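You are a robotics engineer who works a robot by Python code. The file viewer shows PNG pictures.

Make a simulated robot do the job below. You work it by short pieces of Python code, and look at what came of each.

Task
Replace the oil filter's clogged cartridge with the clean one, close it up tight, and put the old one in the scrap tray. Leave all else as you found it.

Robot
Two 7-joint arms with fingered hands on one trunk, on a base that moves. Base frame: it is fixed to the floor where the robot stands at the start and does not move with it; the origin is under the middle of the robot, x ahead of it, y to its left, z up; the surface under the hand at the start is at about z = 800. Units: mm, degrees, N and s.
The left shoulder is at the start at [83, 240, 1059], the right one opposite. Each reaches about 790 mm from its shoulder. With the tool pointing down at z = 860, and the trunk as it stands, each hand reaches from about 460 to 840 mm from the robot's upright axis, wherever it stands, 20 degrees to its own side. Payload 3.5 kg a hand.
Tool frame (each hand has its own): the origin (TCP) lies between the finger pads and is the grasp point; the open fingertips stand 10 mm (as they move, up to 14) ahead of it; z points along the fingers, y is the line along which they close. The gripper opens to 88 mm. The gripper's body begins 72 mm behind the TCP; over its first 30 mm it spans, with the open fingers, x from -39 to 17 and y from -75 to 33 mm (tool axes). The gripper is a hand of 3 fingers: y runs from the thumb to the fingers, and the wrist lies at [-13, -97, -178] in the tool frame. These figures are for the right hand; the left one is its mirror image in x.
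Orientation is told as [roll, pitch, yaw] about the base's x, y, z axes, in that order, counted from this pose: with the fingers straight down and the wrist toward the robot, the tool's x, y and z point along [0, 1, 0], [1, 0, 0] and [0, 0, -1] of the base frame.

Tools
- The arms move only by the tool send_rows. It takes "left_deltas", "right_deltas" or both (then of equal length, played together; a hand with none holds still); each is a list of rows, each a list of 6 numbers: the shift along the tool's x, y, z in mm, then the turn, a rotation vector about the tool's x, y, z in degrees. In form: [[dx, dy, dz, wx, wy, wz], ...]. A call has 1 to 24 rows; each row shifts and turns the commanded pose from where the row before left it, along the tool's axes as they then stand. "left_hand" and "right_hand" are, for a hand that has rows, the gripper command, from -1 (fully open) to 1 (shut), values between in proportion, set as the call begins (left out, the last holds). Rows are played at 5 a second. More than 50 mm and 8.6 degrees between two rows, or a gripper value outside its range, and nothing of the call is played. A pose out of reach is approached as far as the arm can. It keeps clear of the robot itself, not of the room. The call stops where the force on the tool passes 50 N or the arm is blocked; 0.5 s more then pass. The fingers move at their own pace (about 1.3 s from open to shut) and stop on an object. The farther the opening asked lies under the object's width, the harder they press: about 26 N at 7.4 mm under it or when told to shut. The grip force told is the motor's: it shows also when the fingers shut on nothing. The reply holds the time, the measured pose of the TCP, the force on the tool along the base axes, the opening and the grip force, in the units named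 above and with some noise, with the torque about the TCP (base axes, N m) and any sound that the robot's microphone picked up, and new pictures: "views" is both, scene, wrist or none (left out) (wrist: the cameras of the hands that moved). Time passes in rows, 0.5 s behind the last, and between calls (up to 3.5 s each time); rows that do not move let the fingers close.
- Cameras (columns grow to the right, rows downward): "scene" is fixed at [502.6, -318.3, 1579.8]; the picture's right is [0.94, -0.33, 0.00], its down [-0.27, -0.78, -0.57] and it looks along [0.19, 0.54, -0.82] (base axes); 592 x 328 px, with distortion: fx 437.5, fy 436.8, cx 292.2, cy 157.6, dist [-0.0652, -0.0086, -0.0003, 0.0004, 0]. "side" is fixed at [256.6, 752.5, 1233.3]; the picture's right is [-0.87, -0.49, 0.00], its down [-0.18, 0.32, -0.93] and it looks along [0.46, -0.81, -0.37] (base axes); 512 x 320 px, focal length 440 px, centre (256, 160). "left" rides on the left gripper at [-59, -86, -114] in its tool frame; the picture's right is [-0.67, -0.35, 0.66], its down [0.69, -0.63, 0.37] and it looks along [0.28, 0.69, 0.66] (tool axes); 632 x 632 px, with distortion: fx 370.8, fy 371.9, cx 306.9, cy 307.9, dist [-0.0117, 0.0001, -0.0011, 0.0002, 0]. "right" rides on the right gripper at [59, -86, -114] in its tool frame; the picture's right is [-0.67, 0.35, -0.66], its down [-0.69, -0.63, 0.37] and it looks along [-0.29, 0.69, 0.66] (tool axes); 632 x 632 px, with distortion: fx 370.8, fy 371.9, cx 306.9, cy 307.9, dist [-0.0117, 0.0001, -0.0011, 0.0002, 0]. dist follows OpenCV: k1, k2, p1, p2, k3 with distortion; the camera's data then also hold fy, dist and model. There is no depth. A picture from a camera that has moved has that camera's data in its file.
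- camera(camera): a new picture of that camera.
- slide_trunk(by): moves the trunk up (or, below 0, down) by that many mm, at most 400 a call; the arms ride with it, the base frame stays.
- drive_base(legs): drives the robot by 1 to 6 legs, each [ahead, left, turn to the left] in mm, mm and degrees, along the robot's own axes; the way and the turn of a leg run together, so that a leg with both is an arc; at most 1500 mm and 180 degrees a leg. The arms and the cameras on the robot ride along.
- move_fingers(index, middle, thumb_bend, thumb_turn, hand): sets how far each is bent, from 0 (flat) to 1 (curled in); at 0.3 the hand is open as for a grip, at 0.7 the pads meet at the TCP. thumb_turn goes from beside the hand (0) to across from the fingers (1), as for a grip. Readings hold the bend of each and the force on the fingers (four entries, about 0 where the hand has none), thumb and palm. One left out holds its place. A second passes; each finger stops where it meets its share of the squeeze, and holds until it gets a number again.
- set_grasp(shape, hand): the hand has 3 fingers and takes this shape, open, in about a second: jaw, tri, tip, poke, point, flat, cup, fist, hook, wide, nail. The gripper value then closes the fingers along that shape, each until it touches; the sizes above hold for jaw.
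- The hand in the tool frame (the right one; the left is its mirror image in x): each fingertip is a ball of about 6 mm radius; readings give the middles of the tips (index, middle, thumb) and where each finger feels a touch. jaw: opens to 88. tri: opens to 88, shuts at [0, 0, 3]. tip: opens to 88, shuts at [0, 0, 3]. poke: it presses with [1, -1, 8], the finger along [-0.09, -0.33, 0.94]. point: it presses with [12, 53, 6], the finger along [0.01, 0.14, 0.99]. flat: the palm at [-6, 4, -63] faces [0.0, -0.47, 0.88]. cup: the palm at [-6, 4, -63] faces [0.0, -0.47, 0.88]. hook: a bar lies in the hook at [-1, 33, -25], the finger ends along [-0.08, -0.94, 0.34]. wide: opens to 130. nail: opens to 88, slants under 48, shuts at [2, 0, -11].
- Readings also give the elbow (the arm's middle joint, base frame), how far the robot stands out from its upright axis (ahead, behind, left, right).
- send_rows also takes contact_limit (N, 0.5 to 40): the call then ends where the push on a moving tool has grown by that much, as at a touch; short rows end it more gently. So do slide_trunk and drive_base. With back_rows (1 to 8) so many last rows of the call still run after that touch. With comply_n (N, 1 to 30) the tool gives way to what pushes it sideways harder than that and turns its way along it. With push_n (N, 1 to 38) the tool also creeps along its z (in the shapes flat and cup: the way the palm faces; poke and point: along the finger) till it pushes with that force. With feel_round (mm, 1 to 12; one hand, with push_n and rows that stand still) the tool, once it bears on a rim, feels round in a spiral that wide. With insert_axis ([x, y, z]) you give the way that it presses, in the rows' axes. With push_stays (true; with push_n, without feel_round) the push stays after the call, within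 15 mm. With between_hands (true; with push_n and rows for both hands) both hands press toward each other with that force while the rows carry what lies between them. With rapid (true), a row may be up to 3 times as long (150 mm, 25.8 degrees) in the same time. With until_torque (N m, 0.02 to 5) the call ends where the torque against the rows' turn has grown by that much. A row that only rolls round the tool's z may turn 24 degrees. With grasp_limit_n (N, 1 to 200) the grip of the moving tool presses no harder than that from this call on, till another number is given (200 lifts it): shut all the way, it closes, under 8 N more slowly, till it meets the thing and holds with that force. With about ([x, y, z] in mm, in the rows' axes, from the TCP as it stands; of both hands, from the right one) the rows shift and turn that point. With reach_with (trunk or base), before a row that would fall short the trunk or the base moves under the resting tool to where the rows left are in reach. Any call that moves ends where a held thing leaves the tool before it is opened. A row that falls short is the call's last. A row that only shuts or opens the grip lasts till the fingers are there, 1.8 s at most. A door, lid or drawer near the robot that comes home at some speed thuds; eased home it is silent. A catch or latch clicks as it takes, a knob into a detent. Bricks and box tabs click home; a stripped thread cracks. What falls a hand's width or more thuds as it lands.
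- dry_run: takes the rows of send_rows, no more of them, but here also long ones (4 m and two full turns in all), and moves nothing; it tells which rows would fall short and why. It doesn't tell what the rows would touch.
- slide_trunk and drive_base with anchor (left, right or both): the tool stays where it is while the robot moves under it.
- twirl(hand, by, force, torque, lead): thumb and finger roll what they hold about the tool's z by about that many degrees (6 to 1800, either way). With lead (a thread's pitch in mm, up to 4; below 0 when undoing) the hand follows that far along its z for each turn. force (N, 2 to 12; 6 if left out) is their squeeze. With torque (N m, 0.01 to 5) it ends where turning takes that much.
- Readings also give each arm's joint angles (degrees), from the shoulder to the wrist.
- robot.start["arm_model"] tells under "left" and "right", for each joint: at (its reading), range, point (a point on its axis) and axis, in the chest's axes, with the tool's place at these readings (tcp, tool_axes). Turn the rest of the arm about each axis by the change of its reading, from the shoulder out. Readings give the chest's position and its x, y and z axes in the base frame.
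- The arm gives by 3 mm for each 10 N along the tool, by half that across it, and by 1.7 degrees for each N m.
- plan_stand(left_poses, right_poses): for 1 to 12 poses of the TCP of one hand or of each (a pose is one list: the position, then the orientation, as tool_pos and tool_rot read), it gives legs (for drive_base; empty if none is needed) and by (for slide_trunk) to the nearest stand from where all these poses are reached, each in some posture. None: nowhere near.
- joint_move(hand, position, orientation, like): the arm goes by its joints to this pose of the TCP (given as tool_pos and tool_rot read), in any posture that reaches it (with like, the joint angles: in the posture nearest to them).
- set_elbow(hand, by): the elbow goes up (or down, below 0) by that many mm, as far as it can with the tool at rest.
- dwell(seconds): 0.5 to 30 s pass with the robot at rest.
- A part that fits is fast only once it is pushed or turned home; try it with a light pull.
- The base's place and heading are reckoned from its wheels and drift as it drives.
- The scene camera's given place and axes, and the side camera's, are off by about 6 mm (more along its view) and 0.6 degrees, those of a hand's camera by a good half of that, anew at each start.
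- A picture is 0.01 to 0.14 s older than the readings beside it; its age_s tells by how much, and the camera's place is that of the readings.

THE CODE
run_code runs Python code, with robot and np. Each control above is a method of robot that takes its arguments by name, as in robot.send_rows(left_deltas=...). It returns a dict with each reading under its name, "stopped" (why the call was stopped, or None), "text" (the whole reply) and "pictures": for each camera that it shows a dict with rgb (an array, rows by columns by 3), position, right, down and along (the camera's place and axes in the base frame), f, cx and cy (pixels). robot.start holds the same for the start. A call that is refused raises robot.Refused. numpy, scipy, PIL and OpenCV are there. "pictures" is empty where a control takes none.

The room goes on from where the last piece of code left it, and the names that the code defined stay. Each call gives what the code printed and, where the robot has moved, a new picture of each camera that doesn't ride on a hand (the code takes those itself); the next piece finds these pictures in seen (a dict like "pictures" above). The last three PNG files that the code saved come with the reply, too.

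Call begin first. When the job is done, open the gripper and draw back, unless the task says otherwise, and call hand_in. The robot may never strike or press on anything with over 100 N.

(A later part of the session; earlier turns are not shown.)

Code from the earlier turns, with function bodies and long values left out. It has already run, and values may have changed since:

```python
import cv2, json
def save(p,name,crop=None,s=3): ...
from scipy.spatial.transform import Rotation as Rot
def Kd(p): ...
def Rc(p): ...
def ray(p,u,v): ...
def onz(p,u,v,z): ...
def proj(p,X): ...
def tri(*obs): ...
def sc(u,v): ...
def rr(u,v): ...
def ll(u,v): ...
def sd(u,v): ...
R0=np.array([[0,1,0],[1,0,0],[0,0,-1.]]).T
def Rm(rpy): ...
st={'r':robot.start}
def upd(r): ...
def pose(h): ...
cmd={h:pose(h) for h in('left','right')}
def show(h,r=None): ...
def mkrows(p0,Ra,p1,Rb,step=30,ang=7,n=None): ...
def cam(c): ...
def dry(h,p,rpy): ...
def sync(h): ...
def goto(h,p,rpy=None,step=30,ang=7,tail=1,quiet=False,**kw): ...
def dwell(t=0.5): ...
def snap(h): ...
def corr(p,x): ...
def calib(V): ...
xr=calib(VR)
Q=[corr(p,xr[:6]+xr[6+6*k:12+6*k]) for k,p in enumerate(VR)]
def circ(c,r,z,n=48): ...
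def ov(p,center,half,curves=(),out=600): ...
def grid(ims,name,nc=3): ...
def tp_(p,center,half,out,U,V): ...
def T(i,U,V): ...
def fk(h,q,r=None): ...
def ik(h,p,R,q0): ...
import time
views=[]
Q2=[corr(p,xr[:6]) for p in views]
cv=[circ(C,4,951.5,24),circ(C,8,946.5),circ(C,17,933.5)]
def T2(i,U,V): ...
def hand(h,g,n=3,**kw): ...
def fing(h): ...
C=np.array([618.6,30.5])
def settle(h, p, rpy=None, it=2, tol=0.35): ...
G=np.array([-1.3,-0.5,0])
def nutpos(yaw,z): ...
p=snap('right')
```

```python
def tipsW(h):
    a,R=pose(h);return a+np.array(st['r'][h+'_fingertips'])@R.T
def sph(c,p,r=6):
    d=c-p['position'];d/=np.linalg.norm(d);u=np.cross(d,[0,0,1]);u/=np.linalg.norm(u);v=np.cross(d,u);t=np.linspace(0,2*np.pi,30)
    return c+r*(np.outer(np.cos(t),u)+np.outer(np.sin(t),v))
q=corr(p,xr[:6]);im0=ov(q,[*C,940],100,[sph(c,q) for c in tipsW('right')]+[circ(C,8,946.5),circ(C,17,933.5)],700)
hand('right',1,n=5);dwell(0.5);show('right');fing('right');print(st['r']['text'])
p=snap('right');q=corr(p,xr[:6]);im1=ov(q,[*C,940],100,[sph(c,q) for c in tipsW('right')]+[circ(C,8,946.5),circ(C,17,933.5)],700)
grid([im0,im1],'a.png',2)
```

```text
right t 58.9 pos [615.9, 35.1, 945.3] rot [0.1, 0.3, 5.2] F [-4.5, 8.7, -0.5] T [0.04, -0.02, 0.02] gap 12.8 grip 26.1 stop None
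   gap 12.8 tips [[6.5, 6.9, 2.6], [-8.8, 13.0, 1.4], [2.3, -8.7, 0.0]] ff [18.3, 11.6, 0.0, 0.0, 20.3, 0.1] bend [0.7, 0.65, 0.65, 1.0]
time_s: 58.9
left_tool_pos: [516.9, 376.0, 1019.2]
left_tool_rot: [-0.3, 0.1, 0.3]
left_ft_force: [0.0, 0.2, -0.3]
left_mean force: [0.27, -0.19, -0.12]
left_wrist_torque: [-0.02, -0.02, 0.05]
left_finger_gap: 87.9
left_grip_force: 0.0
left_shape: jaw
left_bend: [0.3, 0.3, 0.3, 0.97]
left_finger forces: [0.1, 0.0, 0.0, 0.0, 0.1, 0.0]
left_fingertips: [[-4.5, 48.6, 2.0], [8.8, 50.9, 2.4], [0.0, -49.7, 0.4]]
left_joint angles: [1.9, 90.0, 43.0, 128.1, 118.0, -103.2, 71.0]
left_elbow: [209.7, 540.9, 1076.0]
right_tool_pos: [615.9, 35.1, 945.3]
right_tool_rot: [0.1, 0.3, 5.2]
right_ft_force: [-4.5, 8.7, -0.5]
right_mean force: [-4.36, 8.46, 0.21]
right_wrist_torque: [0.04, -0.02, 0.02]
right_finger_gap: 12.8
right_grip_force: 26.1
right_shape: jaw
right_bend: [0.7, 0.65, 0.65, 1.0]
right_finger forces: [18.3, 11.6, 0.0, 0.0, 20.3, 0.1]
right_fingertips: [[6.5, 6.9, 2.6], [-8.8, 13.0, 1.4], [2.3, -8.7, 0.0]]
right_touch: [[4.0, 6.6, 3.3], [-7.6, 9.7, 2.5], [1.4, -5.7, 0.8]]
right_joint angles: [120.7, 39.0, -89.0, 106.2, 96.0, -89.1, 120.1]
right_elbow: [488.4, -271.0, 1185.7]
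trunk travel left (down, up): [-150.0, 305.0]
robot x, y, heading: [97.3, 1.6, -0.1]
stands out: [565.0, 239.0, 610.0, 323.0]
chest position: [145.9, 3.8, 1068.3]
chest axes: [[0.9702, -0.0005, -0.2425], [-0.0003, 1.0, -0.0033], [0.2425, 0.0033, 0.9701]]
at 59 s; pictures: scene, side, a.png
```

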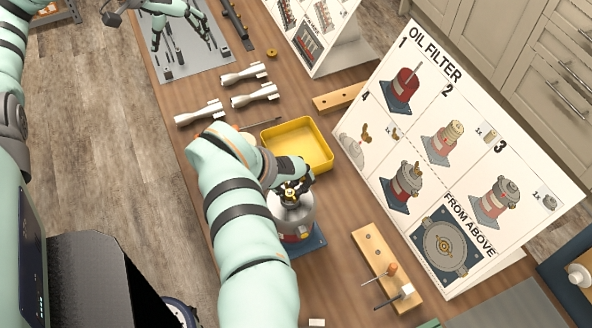

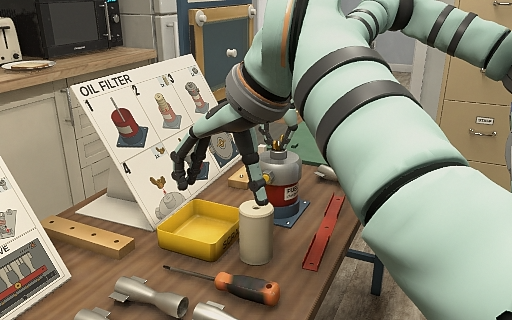

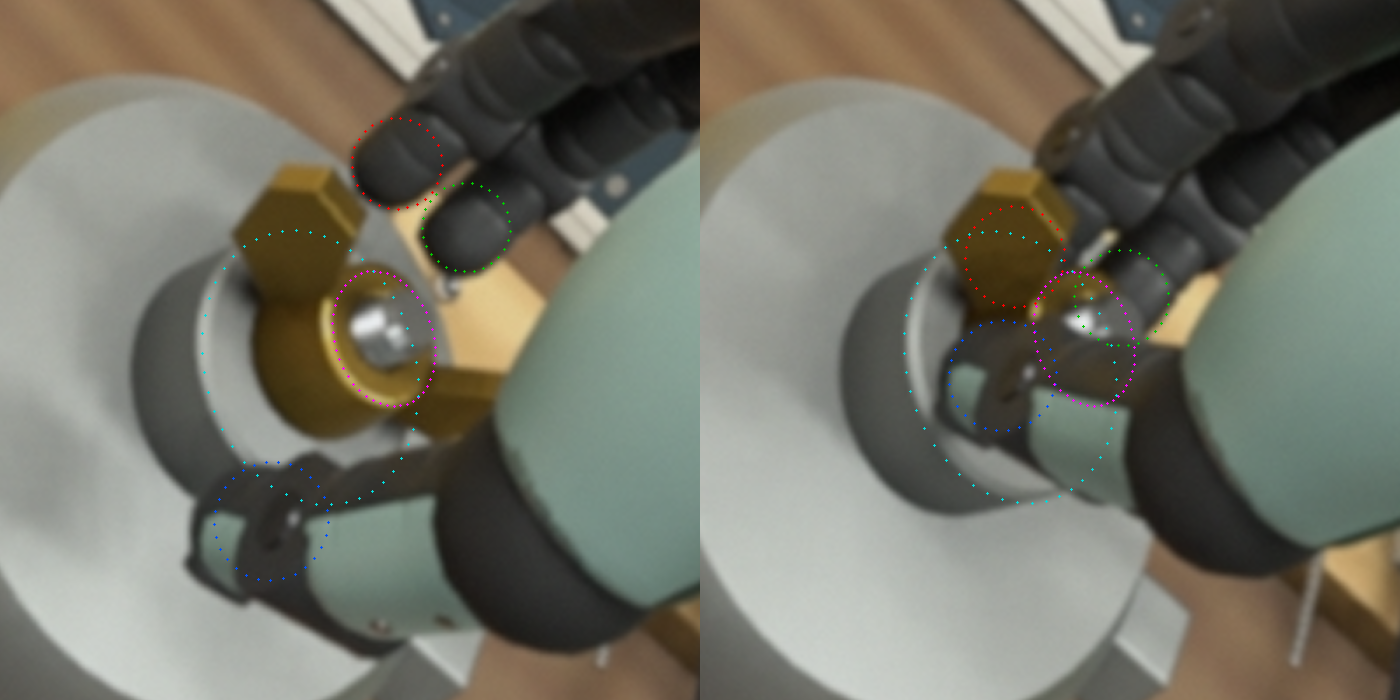

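```python
def mf(h):
    r=dwell(0.6);return np.array(r[h+'_mean force'])
hand('right',0.2,n=3)
G=np.array([0.7,0.5,0])
goto('right',nutpos(5,944.5),[0,0,5]);settle('right',nutpos(5,944.5),[0,0,5])
hand('right',1,n=5,grasp_limit_n=15);print(mf('right'));show('right');fing('right');print(st['r'].get('right_touch'))
p=snap('right');q=corr(p,xr[:6]);im1=ov(q,[*C,940],100,[sph(c,q) for c in tipsW('right')]+[circ(C,8,946.5),circ(C,17,933.5)],700)
grid([im1],'a.png',1)
```

```text
right t 62.6 pos [617.4, 28.9, 944.2] rot [-0.1, 0.1, 5.0] F [-1.0, 0.3, -1.0] T [0.01, -0.02, -0.01] gap 35.4 grip 0.1 stop None
right t 64.6 pos [617.2, 30.2, 945.1] rot [-0.2, 0.4, 5.5] F [0.7, 0.2, -0.3] T [0.0, -0.02, 0.0] gap 35.4 grip 0.1 stop None
[ 2.8 -0.9  1.1]
right t 67.6 pos [618.5, 29.7, 945.0] rot [0.0, 0.2, 5.5] F [2.7, -0.2, 0.5] T [-0.04, -0.12, -0.03] gap 14.9 grip 14.9 stop None
   gap 14.9 tips [[5.8, 11.7, 2.9], [-8.9, 17.1, 3.6], [0.5, -12.1, 1.2]] ff [9.2, 7.1, 0.0, 0.0, 12.9, 0.0] bend [0.64, 0.6, 0.64, 1.0]
[[5.2, 9.6, 2.5], [-6.0, 15.6, 9.9], [1.5, -9.1, 1.7]]
at 68 s; pictures: scene, side, a.png
```

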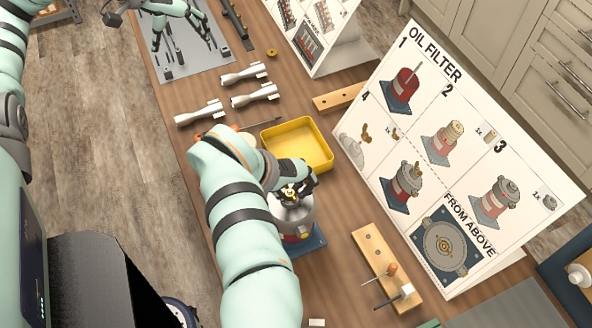

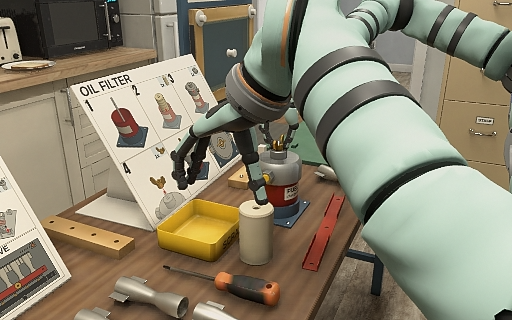

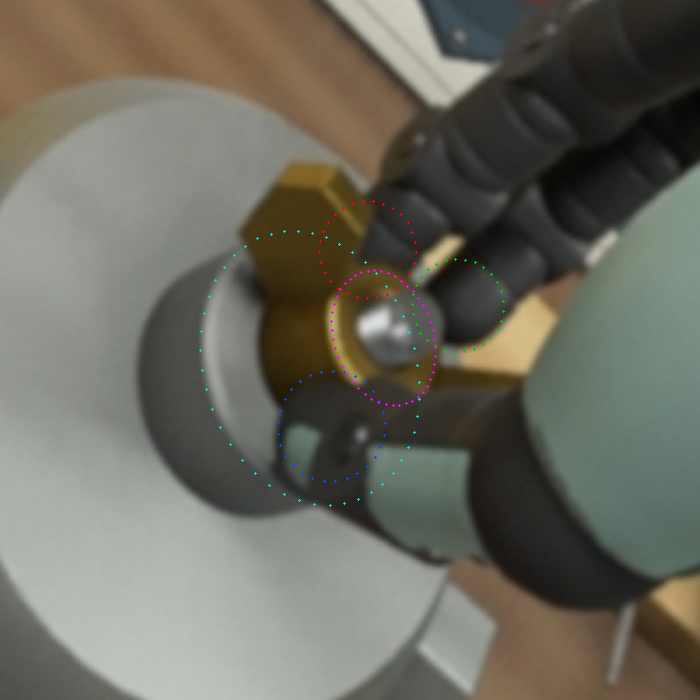

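```python
hand('right',0.3,n=3)
goto('right',nutpos(5,946.5),[0,0,5]);dwell();show('right')
hand('right',1,n=5,grasp_limit_n=22);print(mf('right'));show('right');fing('right');print(st['r'].get('right_touch'))
def yawc(h='right'): 
    R=cmd[h][1]@R0.T; return np.degrees(np.arctan2(R[1,0],R[0,0]))
def turn(dy,dz=0,per=8,tail=1,**kw):
    # turn about the vertical through tool point G; dy>0 is counterclockwise from above
    n=max(1,int(np.ceil(abs(dy)/per)));p0,Ra=cmd['right']
    rows=[[0,0,-dz/n,0,0,-dy/n]]*n+[[0]*6]*tail
    r=upd(robot.send_rows(right_deltas=rows,about=[float(x) for x in G],**kw))
    if r['stopped']: sync('right')
    else:
        Rb=Rot.from_euler('z',dy,degrees=True).as_matrix()@Ra
        cmd['right']=(p0+Ra@G-Rb@G+[0,0,dz],Rb)
    return r
for i in range(8):
    r=turn(5,per=2.5,tail=2);show('right');fing('right')
    if r['stopped'] or abs(r['right_wrist_torque'][2])>0.9: break
p=snap('right');q=corr(p,xr[:6]);grid([ov(q,[*C,940],140,[],700)],'a.png',1)
```

```text
right t 70.2 pos [617.5, 30.2, 947.1] rot [-0.1, 0.4, 5.5] F [-0.4, 0.5, 0.6] T [-0.01, 0.03, 0.01] gap 32.1 grip 0.0 stop None
right t 70.7 pos [617.5, 30.2, 946.9] rot [-0.1, 0.4, 5.5] F [0.3, -0.5, 0.3] T [0.04, 0.0, 0.01] gap 32.1 grip 0.1 stop None
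[-1.  -0.8 -0.5]
right t 73.3 pos [615.8, 29.9, 947.0] rot [-0.1, 0.2, 5.6] F [-0.1, -1.5, -0.7] T [0.02, 0.0, 0.0] gap 12.9 grip 15.7 stop None
   gap 12.9 tips [[4.9, 13.4, 3.0], [-10.0, 8.8, 2.2], [-1.2, -11.3, 2.0]] ff [9.7, 4.0, 0.1, 0.0, 12.3, 0.0] bend [0.63, 0.68, 0.64, 1.0]
[[3.9, 10.7, 2.9], [-5.8, 8.6, 3.2], [0.3, -7.2, 2.0]]
right t 74.5 pos [617.7, 28.6, 946.3] rot [-0.1, 0.3, 10.3] F [-0.7, -3.0, 0.3] T [-0.01, -0.01, 0.01] gap 12.2 grip 22.1 stop None
   gap 12.2 tips [[4.7, 13.4, 3.1], [-10.1, 7.8, 2.2], [-0.5, -11.1, 1.8]] ff [14.6, 6.5, 0.0, 0.0, 18.5, 0.0] bend [0.64, 0.69, 0.64, 1.0]
right t 75.5 pos [618.7, 28.7, 946.2] rot [-0.3, 0.1, 15.1] F [-1.3, -5.3, 0.3] T [-0.03, -0.01, -0.03] gap 11.7 grip 22.3 stop None
   gap 11.7 tips [[3.5, 13.5, 2.8], [-10.1, 7.8, 2.2], [0.4, -11.0, 1.7]] ff [14.0, 7.7, 0.0, 0.0, 17.5, 0.0] bend [0.63, 0.69, 0.64, 1.0]
right t 76.4 pos [618.9, 28.8, 946.3] rot [-0.1, 0.0, 20.3] F [-0.7, -5.4, 0.9] T [-0.02, -0.04, -0.06] gap 11.4 grip 21.6 stop None
   gap 11.4 tips [[3.5, 13.5, 2.8], [-10.1, 7.8, 2.2], [0.4, -11.0, 1.7]] ff [14.2, 8.2, 0.0, 0.0, 18.4, 0.0] bend [0.63, 0.69, 0.64, 1.0]
right t 77.4 pos [619.1, 28.7, 946.3] rot [-0.2, 0.1, 25.3] F [-1.7, -4.4, 0.6] T [-0.03, -0.03, -0.02] gap 11.4 grip 22.0 stop None
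   gap 11.4 tips [[3.5, 13.5, 2.8], [-10.1, 7.8, 2.2], [0.4, -11.0, 1.7]] ff [13.9, 7.4, 0.0, 0.0, 19.0, 0.1] bend [0.63, 0.69, 0.64, 1.0]
right t 78.3 pos [619.2, 28.8, 946.5] rot [0.0, 0.2, 30.4] F [1.1, -5.0, 0.2] T [-0.02, -0.04, -0.06] gap 10.9 grip 21.9 stop None
   gap 10.9 tips [[3.5, 13.5, 2.8], [-10.1, 7.8, 2.2], [-0.2, -10.9, 1.9]] ff [14.1, 9.4, 0.1, 0.0, 17.3, 0.1] bend [0.63, 0.69, 0.65, 1.0]
right t 79.1 pos [618.2, 28.7, 947.4] rot [-0.1, 0.1, 35.1] F [-0.4, -4.3, 0.6] T [0.02, -0.03, -0.03] gap 10.8 grip 21.6 stop None
   gap 10.8 tips [[3.5, 13.5, 2.8], [-10.1, 7.8, 2.2], [0.1, -9.8, 1.7]] ff [13.9, 7.7, 0.0, 0.0, 17.6, 0.1] bend [0.63, 0.69, 0.65, 1.0]
right t 80.0 pos [618.3, 28.6, 947.4] rot [0.1, 0.3, 40.3] F [1.7, -5.3, 0.1] T [-0.03, -0.03, -0.03] gap 10.8 grip 22.4 stop None
   gap 10.8 tips [[3.5, 13.5, 2.8], [-10.2, 8.9, 2.4], [-0.1, -9.7, 1.5]] ff [14.8, 9.5, 0.0, 0.0, 17.5, 0.0] bend [0.63, 0.69, 0.65, 1.0]
right t 81.0 pos [618.2, 29.1, 947.4] rot [-0.1, 0.0, 45.0] F [1.3, -4.9, 0.2] T [0.03, -0.02, -0.05] gap 9.6 grip 22.0 stop None
   gap 9.6 tips [[6.9, 13.0, 3.5], [-9.6, 9.3, 3.2], [-2.9, -9.9, 1.8]] ff [11.5, 3.3, 0.0, 0.0, 17.5, 0.1] bend [0.64, 0.68, 0.65, 1.0]
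at 82 s; pictures: scene, side, a.png
```

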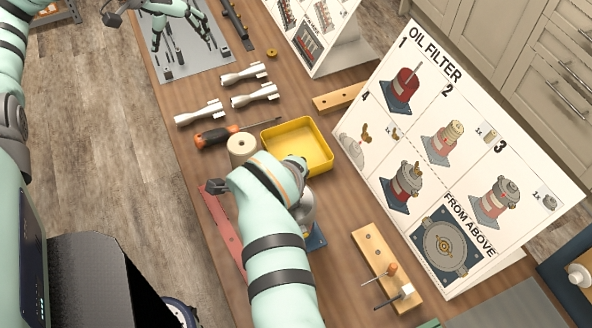

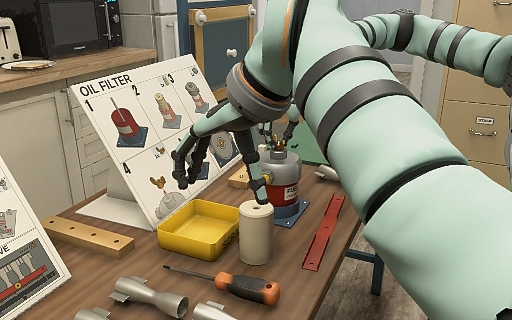

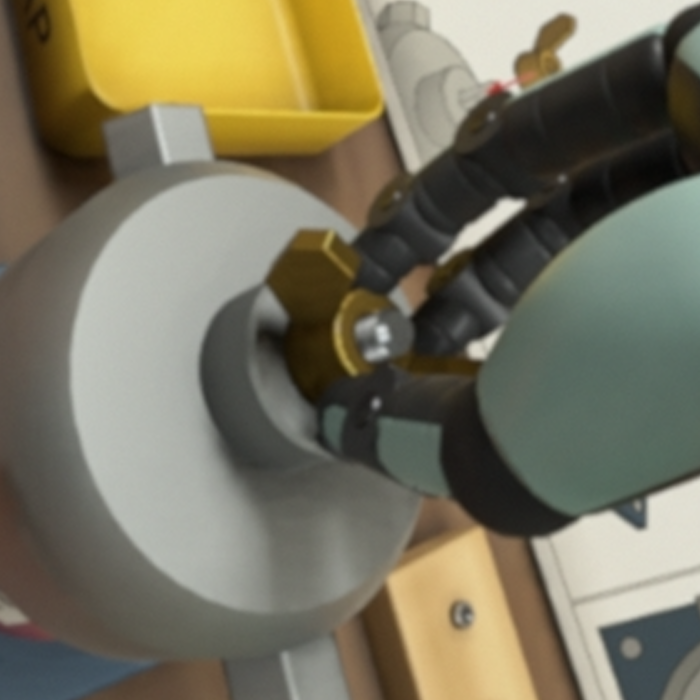

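```python
r=turn(85,dz=0.3,grasp_limit_n=12);print(mf('right'));show('right');fing('right')
hand('right',-0.5,n=4);show('right')
p=snap('right');q=corr(p,xr[:6]);ims=[ov(q,[*C,940],80,[circ(C,8,946.5),circ(C,17,934)],600)]
print(yawc())
```

```text
[ 2.7 -2.6  0.7]
right t 84.7 pos [619.2, 30.0, 945.0] rot [0.0, -0.5, 130.0] F [2.1, -2.1, 0.3] T [0.05, -0.06, -0.01] gap 12.8 grip 12.3 stop None
   gap 12.8 tips [[5.9, 11.7, 2.7], [-10.1, 10.5, 3.1], [3.2, -12.0, 2.1]] ff [6.1, 3.5, 0.0, 0.0, 11.3, 0.1] bend [0.65, 0.67, 0.64, 1.0]
right t 86.9 pos [619.1, 30.3, 947.4] rot [0.1, -0.4, 130.0] F [-0.9, -0.4, -0.1] T [-0.01, -0.03, -0.04] gap 65.7 grip 0.2 stop None
130.0
at 87 s; pictures: scene, side
```

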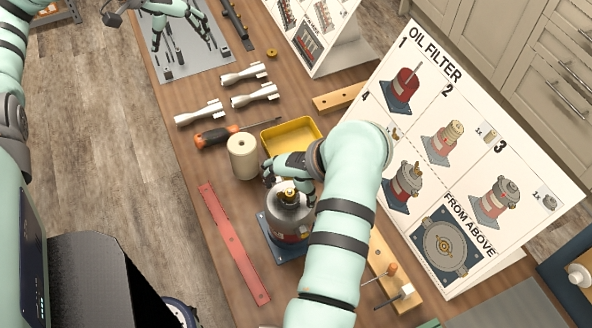

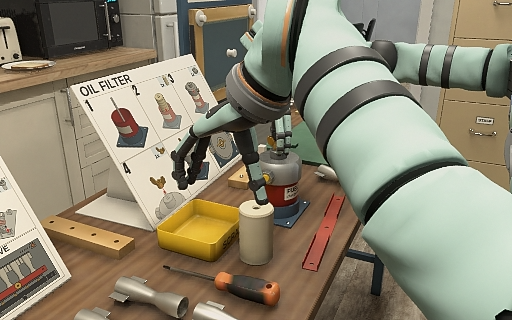

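```python
def wing(a,dz=0):
    # outline of the wings for a grip yaw a
    u=np.array([-np.sin(np.radians(a)),np.cos(np.radians(a)),0]);out=[]
    for s in(1,-1):
        for r_,z in[(9,943),(12,950),(15,956),(18,957.5),(21.5,958.5),(23,954),(24,950),(18,944)]: out.append(np.array([*C,z+dz])+s*r_*u)
    return np.array(out)
ims=[ov(q,[*C,940],90,[circ(C,8,946.5),circ(C,17,934),wing(130)],700),ov(Q2[0],[*C,940],70,[circ(C,8,946.5),circ(C,17,934),wing(5)],700)]
grid(ims,'a.png',2)
```

```text
at 87 s; pictures: a.png
```

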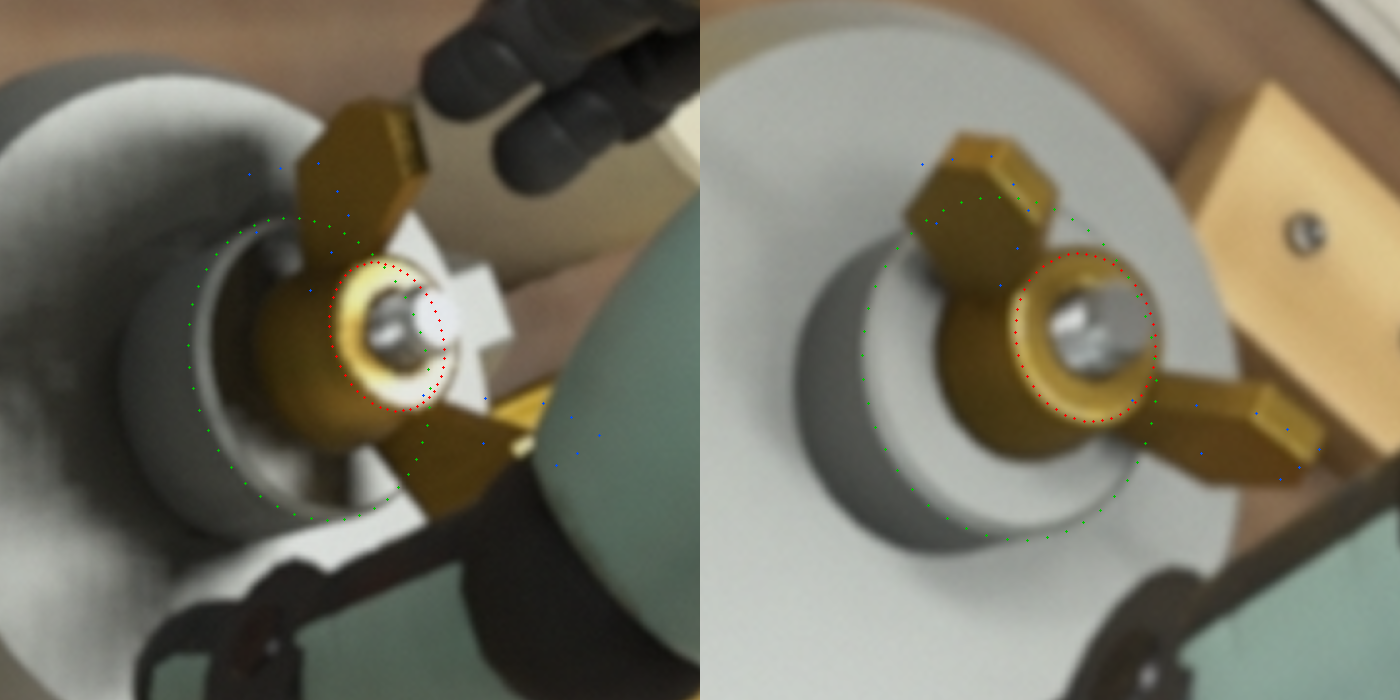

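```python
def rect(p,o,eu,ev,ur,vr,s=12):
    U,V=np.meshgrid(np.arange(ur[0],ur[1],1/s),np.arange(vr[1],vr[0],-1/s))
    X=np.array(o,float)+U.reshape(-1,1)*eu+V.reshape(-1,1)*ev
    c=(X-p['position'])@Rc(p).T;x=c[:,0]/c[:,2];y=c[:,1]/c[:,2];K,d=Kd(p);r2=x*x+y*y;k=1+d[0]*r2+d[1]*r2*r2
    xd=x*k+2*d[2]*x*y+d[3]*(r2+2*x*x);yd=y*k+d[2]*(r2+2*y*y)+2*d[3]*x*y
    im=cv2.remap(p['rgb'],(K[0,0]*xd+K[0,2]).reshape(U.shape).astype('f4'),(K[1,1]*yd+K[1,2]).reshape(U.shape).astype('f4'),cv2.INTER_CUBIC)
    return im
def gridlines(im,ur,vr,s,d=5):
    im=im.copy()
    for u in np.arange(np.ceil(ur[0]/d)*d,ur[1],d):
        for v in np.arange(np.ceil(vr[0]/d)*d,vr[1],d):
            cv2.circle(im,(int((u-ur[0])*s),int((vr[1]-v)*s)),3 if (u%(2*d)==0 and v%(2*d)==0) else 1,(255,0,0),-1)
    return im
a=np.radians(5);eu=np.array([-np.sin(a),np.cos(a),0]);en=np.array([np.cos(a),np.sin(a),0]);ez=np.array([0,0,1.])
ims=[gridlines(rect(p,np.array([*C,0])-2*en,eu,ez,(-30,30),(925,965)),(-30,30),(925,965),12) for p in(Q[0],Q[5],Q2[0],Q2[1])]
grid(ims,'a.png',2)
```

```text
at 87 s; pictures: a.png
```

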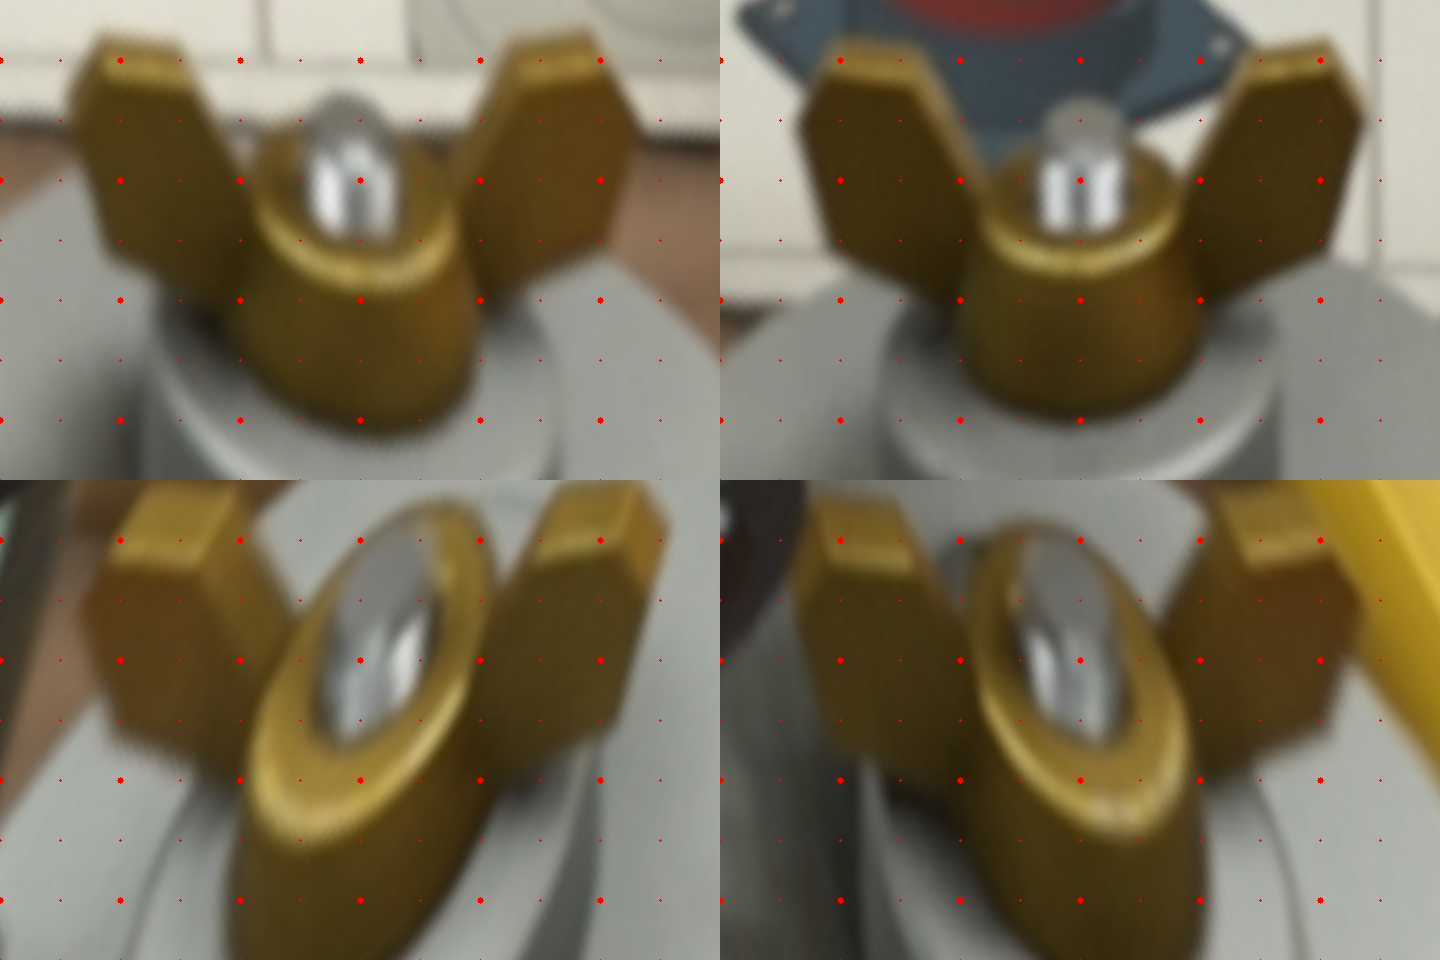

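```python
WP=np.array([(8,946.5),(14.5,958.3),(21,958.3),(23.5,954.5),(20.5,943.5),(9,938.5)])
def nutparts(a,dz,c=None):
    c=C if c is None else c
    a=np.radians(a);eu=np.array([-np.sin(a),np.cos(a),0]);en=np.array([np.cos(a),np.sin(a),0]);o=np.array([*c,dz]);out=[]
    for s in(1,-1): out.append(np.array([o+s*r_*eu+z*ez+t*en for t in(-1.9,1.9) for r_,z in WP]))
    out.append(np.r_[circ(c,10,934.7+dz,20),circ(c,8.4,946.5+dz,20)]);return out
def fitnut(q,a0,dz0,ar=60,zr=3,out=360):
    cen=[*C,945+dz0];half=100;im=ov(q,cen,half,[],out).astype(float);u,v=proj(q,cen)[0];s=out/(2*half)
    sat=(im[...,1]-im[...,2])/(im[...,1]+8);g=np.clip((sat-0.33)*6,-1,1)
    yel=(im[...,0]>170)&(sat>.5);g[yel]=0
    g[(g<0)&(im[...,1]>im[...,0]+6)]=0
    def sil(a,dz):
        m=np.zeros((out,out),'u1')
        for X in nutparts(a,dz):
            pts=cv2.convexHull((((proj(q,X)-[u-half,v-half])*s)*16).astype('i4'));cv2.fillConvexPoly(m,pts,1,shift=4)
        return m
    best=max(((g*sil(a,z)).sum(),a,z) for a in np.arange(a0-ar,a0+ar+1,5) for z in np.arange(dz0-zr,dz0+zr+.1,1))
    _,a1,z1=best
    best=max(((g*sil(a,z)).sum(),a,z) for a in np.arange(a1-4,a1+4.1,1) for z in np.arange(z1-.8,z1+.81,.2))
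    m=sil(*best[1:]);im=im.astype('u1');cs,_=cv2.findContours(m,cv2.RETR_EXTERNAL,cv2.CHAIN_APPROX_NONE);cv2.drawContours(im,cs,-1,(255,0,0),1)
    return round(float(best[1]),1),round(float(best[2]),1),round(best[0]/m.sum(),2),im
ims=[]
for qq,a0 in[(Q2[0],5),(Q2[1],5),(Q2[3],5),(q,120)]:
    a,z,sc_,im=fitnut(qq,a0,0);print(a,z,sc_);ims.append(im)
grid(ims,'a.png',4)
```

```text
6.0 1.0 0.59
3.0 0.2 0.63
6.0 -3.4 -0.15
98.0 1.2 0.4
at 87 s; pictures: a.png
```

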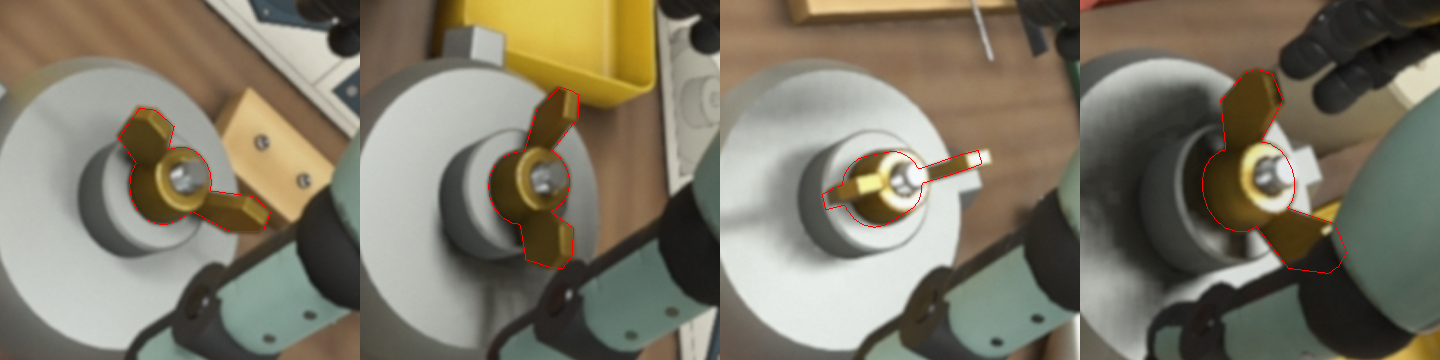

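```python
def fitnut(q,a0,dz0,ar=60,zr=3,out=360):
    cen=[*C,945+dz0];half=100;im=ov(q,cen,half,[],out).astype(float);u,v=proj(q,cen)[0];s=out/(2*half)
    sat=(im[...,1]-im[...,2])/(im[...,1]+8);g=np.clip((sat-0.33)*6,-1,1)
    g[(im[...,0]>170)&(sat>.5)]=0;g[(im[...,0]>228)&(g<0)]=0
    g[(g<0)&(im[...,1]>im[...,0]+9)]=0
    m=np.zeros((out,out),'u1');cv2.fillConvexPoly(m,cv2.convexHull(((proj(q,np.r_[circ(C,4.5,952.5),circ(C,4.5,947)])-[u-half,v-half])*s).astype('i4')),1);g[m>0]=0
    def sil(a,dz):
        m=np.zeros((out,out),'u1')
        for X in nutparts(a,dz):
            pts=cv2.convexHull((((proj(q,X)-[u-half,v-half])*s)*16).astype('i4'));cv2.fillConvexPoly(m,pts,1,shift=4)
        return m
    best=max(((g*sil(a,z)).sum(),a,z) for a in np.arange(a0-ar,a0+ar+1,5) for z in np.arange(dz0-zr,dz0+zr+.1,1))
    _,a1,z1=best
    best=max(((g*sil(a,z)).sum(),a,z) for a in np.arange(a1-4,a1+4.1,1) for z in np.arange(z1-.8,z1+.81,.2))
    m=sil(*best[1:]);im=im.astype('u1');cs,_=cv2.findContours(m,cv2.RETR_EXTERNAL,cv2.CHAIN_APPROX_NONE);cv2.drawContours(im,cs,-1,(255,0,0),1)
    return round(float(best[1]),1),round(float(best[2]),1),round(best[0]/m.sum(),2),im
def looknut(a0,dz0,**k):
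    p=cam('right');p['tp']=pose('right');q=corr(p,xr[:6]);a,z,s_,im=fitnut(q,a0,dz0,**k);print('   nut',a,z,s_);ims.append(im);return a,z
ims=[]
t0=time.time()
hand('right',-0.6,n=1)
turn(-96,per=16,tail=0);turn(-96,per=16,tail=2);show('right');print(st['r']['right_joint angles'],st['r']['right_elbow'])
settle('right',nutpos(-62,947),[0,0,-62],it=1)
a,z=looknut(-82,0.5)
print(time.time()-t0)
grid(ims,'a.png',1)
```

```text
right t 92.5 pos [615.8, 29.7, 947.3] rot [-0.3, 0.1, -61.7] F [0.7, -0.1, -0.5] T [-0.04, -0.01, 0.03] gap 69.1 grip 0.1 stop None
[140.6, 15.7, -114.3, 78.5, 145.8, -106.9, 171.6] [440.2, -129.6, 1243.5]
right t 93.5 pos [618.8, 29.4, 947.5] rot [-0.3, 0.1, -61.7] F [-0.5, -0.3, 0.5] T [0.02, -0.03, 0.0] gap 69.1 grip 0.1 stop None
   nut -81.0 -1.3 0.59
9.071428060531616
at 94 s; pictures: scene, side, a.png
```

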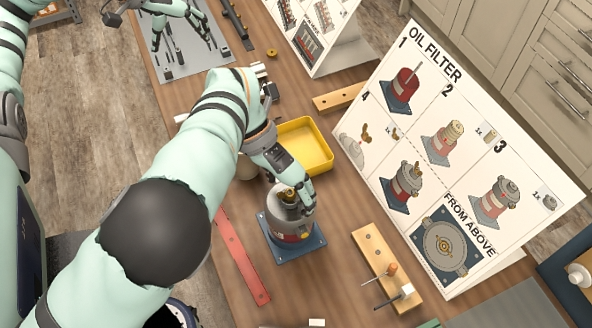

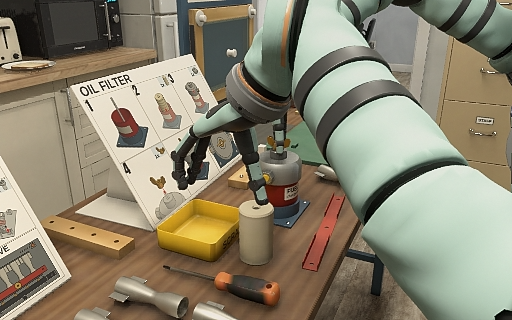

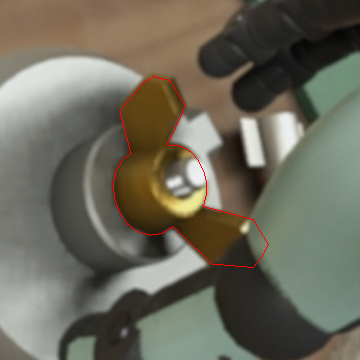

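```python
nut=dict(a=-81,turned=94,dz=0.3)
def stroke(y1,rise,force=15):
    hand('right',0.4,n=2)
    hand('right',1,n=4,grasp_limit_n=force);show('right');fing('right')
    y0=yawc();d=y1-y0
    for k in range(2):
        r=turn(d/2,dz=rise/2,per=10,tail=2);show('right');fing('right')
        if r['stopped']: return r
    return r
def back(y,z):
    hand('right',-0.6,n=4)
    y0=yawc();d=y-y0;turn(d/2,per=16,tail=0);turn(d/2,dz=z-cmd['right'][0][2],per=16,tail=2)
    settle('right',nutpos(y,z),[0,0,y],it=1)
ims=[]
stroke(138,0.8);back(-58,948);a,z=looknut(-70,0)
grid(ims,'a.png',1)
```

```text
right t 97.5 pos [618.3, 29.2, 947.4] rot [-0.3, 0.1, -61.7] F [-0.3, -0.9, 0.4] T [-0.02, 0.0, -0.05] gap 11.5 grip 10.7 stop None
   gap 11.5 tips [[4.3, 11.3, 2.9], [-10.2, 7.7, 2.6], [-0.4, -13.9, 1.7]] ff [6.5, 2.7, 0.0, 0.0, 8.4, 0.1] bend [0.65, 0.7, 0.62, 1.0]
right t 100.0 pos [620.5, 29.9, 946.6] rot [0.0, -0.4, 38.2] F [2.3, -0.2, 0.1] T [-0.02, -0.04, -0.04] gap 10.5 grip 14.8 stop None
   gap 10.5 tips [[5.5, 11.6, 3.5], [-9.5, 5.7, 3.0], [1.3, -13.6, 2.3]] ff [11.2, 5.3, 0.0, 0.0, 13.1, 0.0] bend [0.65, 0.7, 0.62, 1.0]
right t 102.6 pos [619.8, 33.1, 948.3] rot [-0.2, -0.4, 138.2] F [0.2, 6.3, 1.7] T [0.04, 0.02, -0.06] gap 9.7 grip 15.1 stop None
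   gap 9.7 tips [[7.0, 12.4, 3.3], [-9.2, 6.5, 3.7], [-0.3, -13.1, 2.3]] ff [11.8, 6.3, 0.1, 0.1, 12.6, 0.0] bend [0.64, 0.69, 0.63, 1.0]
right t 110.0 pos [616.5, 31.0, 948.9] rot [-0.3, -0.3, -58.0] F [0.8, 0.0, -0.2] T [0.02, -0.01, 0.02] gap 71.5 grip 0.0 stop None
   nut -59.0 1.8 0.59
at 110 s; pictures: scene, side, a.png
```

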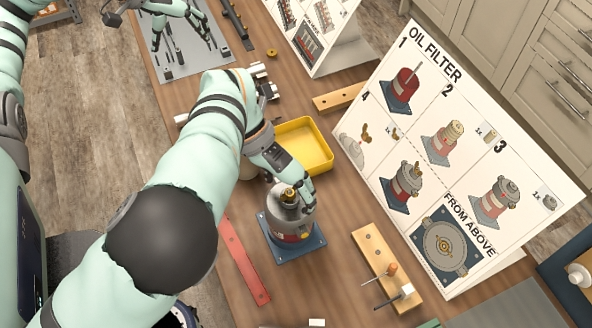

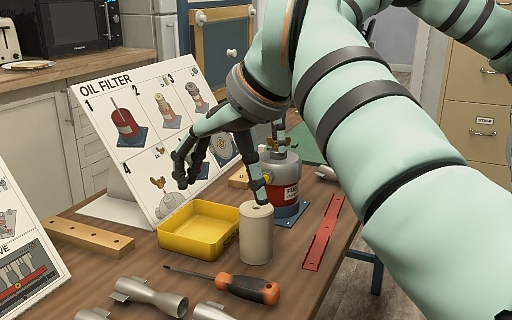

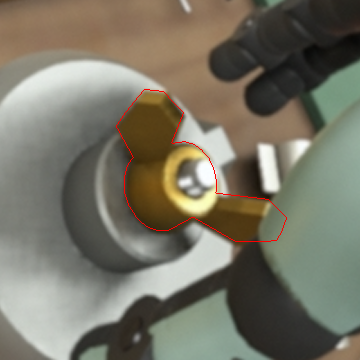

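```python
nut['turned']=296;nut['a']=-59
def pulltest(d=3):
    f0=mf('right');z0=pose('right')[0][2];p0=cmd['right'][0].copy()
    goto('right',p0+[0,0,d],quiet=True);f1=mf('right');z1=pose('right')[0][2]
    print('   pull',f0,f1,z0,z1)
    return f1[2],p0
zc=948
for i in range(2):
    r=stroke(136,1.0)
    f,p0=pulltest()
    if f>-2 or r['stopped']: print('free?');break
    goto('right',p0,quiet=True)
    zc+=1.0
    back(-58,zc);a,z=looknut(-60,zc-946.5,ar=40)
    nut['turned']+=180+a-nut['a'];nut['a']=a;print(nut)
grid(ims,'a.png',3)
```

```text
right t 113.1 pos [616.5, 31.0, 948.8] rot [-0.3, -0.3, -58.0] F [-0.3, -0.8, 0.3] T [-0.04, -0.03, 0.05] gap 11.5 grip 11.5 stop None
   gap 11.5 tips [[5.1, 12.8, 3.1], [-8.9, 10.5, 3.1], [-1.1, -12.2, 2.2]] ff [8.5, 2.8, 0.1, 0.0, 9.4, 0.0] bend [0.63, 0.67, 0.64, 1.0]
right t 115.9 pos [618.8, 28.8, 948.6] rot [-0.2, -0.2, 39.1] F [2.0, -1.8, 0.6] T [-0.01, -0.03, -0.05] gap 10.3 grip 14.7 stop None
   gap 10.3 tips [[6.5, 13.3, 4.1], [-8.9, 10.5, 3.1], [-0.7, -12.1, 1.7]] ff [10.8, 3.4, 0.0, 0.0, 12.6, 0.1] bend [0.64, 0.67, 0.65, 1.0]
right t 118.5 pos [619.4, 31.2, 950.3] rot [0.2, -0.3, 136.1] F [2.5, 0.5, -0.5] T [-0.02, -0.03, -0.08] gap 10.1 grip 15.3 stop None
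   gap 10.1 tips [[2.6, 12.1, 3.1], [-9.7, 9.8, 4.2], [0.3, -13.2, 2.0]] ff [11.5, 2.7, 0.0, 0.0, 14.0, 0.1] bend [0.64, 0.67, 0.64, 1.0]
   pull [ 1.2  0.6 -0.6] [-0.9 -0.8 -4.6] 950.2 950.2
right t 127.8 pos [617.1, 30.2, 950.3] rot [0.1, -0.3, -58.0] F [-0.1, 0.0, 0.9] T [0.0, -0.03, 0.0] gap 70.4 grip 0.1 stop None
   nut -59.0 2.3 0.59
{'a': -59.0, 'turned': 476.0, 'dz': 0.3}
right t 131.2 pos [617.3, 30.6, 949.8] rot [0.1, -0.3, -58.0] F [-0.6, -1.5, 0.3] T [-0.03, 0.01, -0.03] gap 11.7 grip 10.3 stop None
   gap 11.7 tips [[5.8, 12.1, 3.1], [-10.5, 8.1, 1.8], [-0.3, -13.3, 2.3]] ff [7.8, 1.9, 0.1, 0.0, 8.0, 0.0] bend [0.64, 0.7, 0.64, 1.0]
right t 133.8 pos [620.1, 29.1, 950.8] rot [-0.4, -0.3, 39.1] F [2.8, -3.8, 0.2] T [-0.02, -0.02, -0.05] gap 9.8 grip 14.8 stop None
   gap 9.8 tips [[5.1, 12.5, 4.0], [-10.3, 6.5, 3.9], [-0.8, -11.6, 2.0]] ff [11.6, 5.2, 0.0, 0.0, 13.2, 0.0] bend [0.64, 0.69, 0.64, 1.0]
right t 136.4 pos [621.0, 32.2, 951.4] rot [-0.3, -0.1, 136.1] F [5.2, 3.3, -1.7] T [0.0, -0.04, -0.01] gap 9.1 grip 15.2 stop None
   gap 9.1 tips [[6.4, 12.1, 4.0], [-9.5, 8.3, 2.6], [-0.8, -11.6, 2.0]] ff [11.1, 4.0, 0.1, 0.1, 14.0, 0.0] bend [0.64, 0.69, 0.64, 1.0]
   pull [ 5.3  3.3 -1.4] [ 4.4  3.2 -2.1] 951.3 956.2
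right t 146.2 pos [618.0, 31.7, 951.1] rot [0.0, -0.3, -58.2] F [-1.3, -0.2, 0.1] T [-0.03, 0.0, -0.05] gap 68.9 grip 0.0 stop None
   nut -52.0 2.1 0.6
{'a': -52.0, 'turned': 663.0, 'dz': 0.3}
at 146 s; pictures: scene, side, a.png
```

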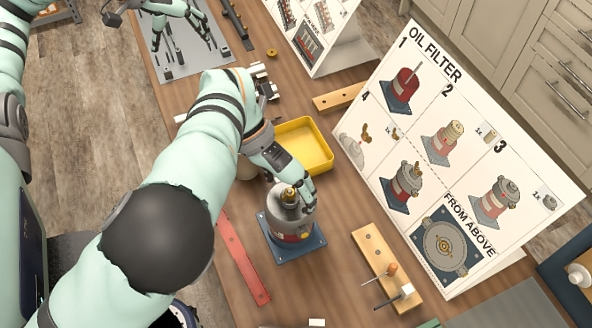

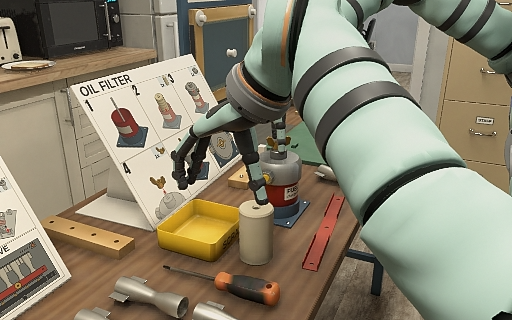

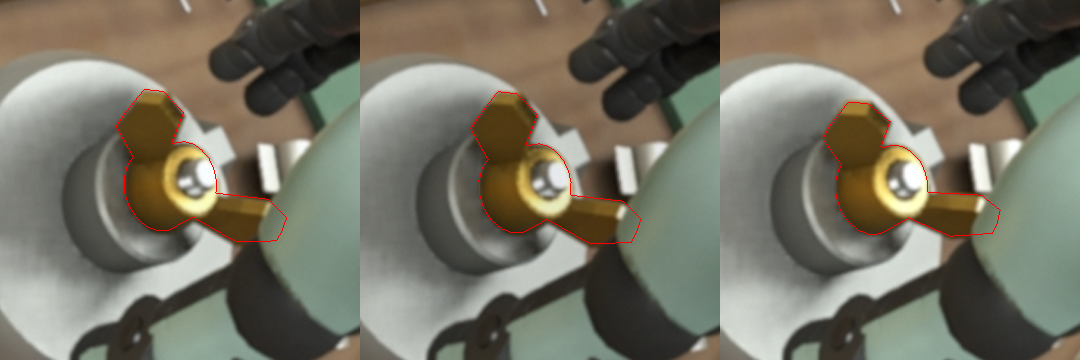

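```python
goto('right',nutpos(-52,949),[0,0,-52],quiet=True);settle('right',nutpos(-52,949),[0,0,-52])
stroke(5,0.2)
ims=[]
def lookraw(half=110,cv=()):
    p=cam('right');p['tp']=pose('right');q=corr(p,xr[:6]);a,R=pose('right');ims.append(ov(q,a,half,cv,500));return q
lookraw()
for i in range(3):
    r=goto('right',cmd['right'][0]+[0,0,2],quiet=True);f=mf('right');print(f);show('right');fing('right');lookraw()
    if f[2]<-5: break
grid(ims,'a.png',2)
```

```text
right t 148.8 pos [617.9, 31.7, 948.1] rot [0.0, 0.1, -51.9] F [-0.6, 0.2, 0.4] T [0.01, 0.0, 0.01] gap 68.9 grip 0.1 stop None
right t 152.2 pos [618.1, 31.3, 948.2] rot [0.0, 0.0, -51.9] F [0.7, -1.1, -0.1] T [-0.03, -0.02, -0.02] gap 10.7 grip 10.3 stop None
   gap 10.7 tips [[5.4, 11.8, 3.7], [-9.1, 10.2, 3.2], [-1.4, -13.2, 2.1]] ff [9.3, 3.1, 0.0, 0.0, 9.6, 0.0] bend [0.64, 0.67, 0.64, 1.0]
right t 153.7 pos [617.7, 30.6, 948.5] rot [0.0, 0.0, -23.5] F [0.7, -2.1, -0.4] T [-0.05, -0.01, -0.06] gap 11.4 grip 12.6 stop None
   gap 11.4 tips [[5.4, 11.8, 3.7], [-8.8, 9.3, 3.8], [-0.7, -13.3, 2.1]] ff [10.0, 3.1, 0.1, 0.0, 11.4, 0.0] bend [0.64, 0.68, 0.64, 1.0]
right t 155.2 pos [618.2, 30.6, 948.4] rot [0.1, 0.0, 5.0] F [1.3, -1.7, 0.4] T [-0.01, -0.01, -0.03] gap 11.3 grip 14.9 stop None
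   gap 11.3 tips [[5.4, 11.8, 3.7], [-8.9, 8.8, 1.5], [-0.7, -13.3, 2.1]] ff [11.2, 3.5, 0.0, 0.1, 12.8, 0.0] bend [0.64, 0.68, 0.63, 1.0]
[ 1.  -1.9 -2.6]
right t 156.7 pos [619.1, 30.1, 948.3] rot [0.1, 0.0, 4.9] F [-0.6, -2.5, -3.6] T [-0.01, -0.02, -0.02] gap 9.8 grip 15.1 stop None
   gap 9.8 tips [[5.6, 11.0, 3.6], [-8.9, 9.0, 2.8], [-0.7, -13.3, 2.1]] ff [10.4, 3.7, 0.0, 0.0, 12.7, 0.1] bend [0.64, 0.68, 0.63, 1.0]
[ 1.  -0.3 -7. ]
right t 158.0 pos [620.1, 29.8, 950.3] rot [0.0, 0.1, 4.9] F [1.9, -1.6, -6.8] T [-0.04, -0.04, -0.02] gap 9.7 grip 15.3 stop None
   gap 9.7 tips [[5.2, 12.1, 5.0], [-8.9, 9.0, 2.8], [-0.7, -13.3, 2.1]] ff [10.3, 3.2, 0.0, 0.0, 11.3, 0.1] bend [0.64, 0.68, 0.63, 1.0]
at 158 s; pictures: scene, side, a.png
```

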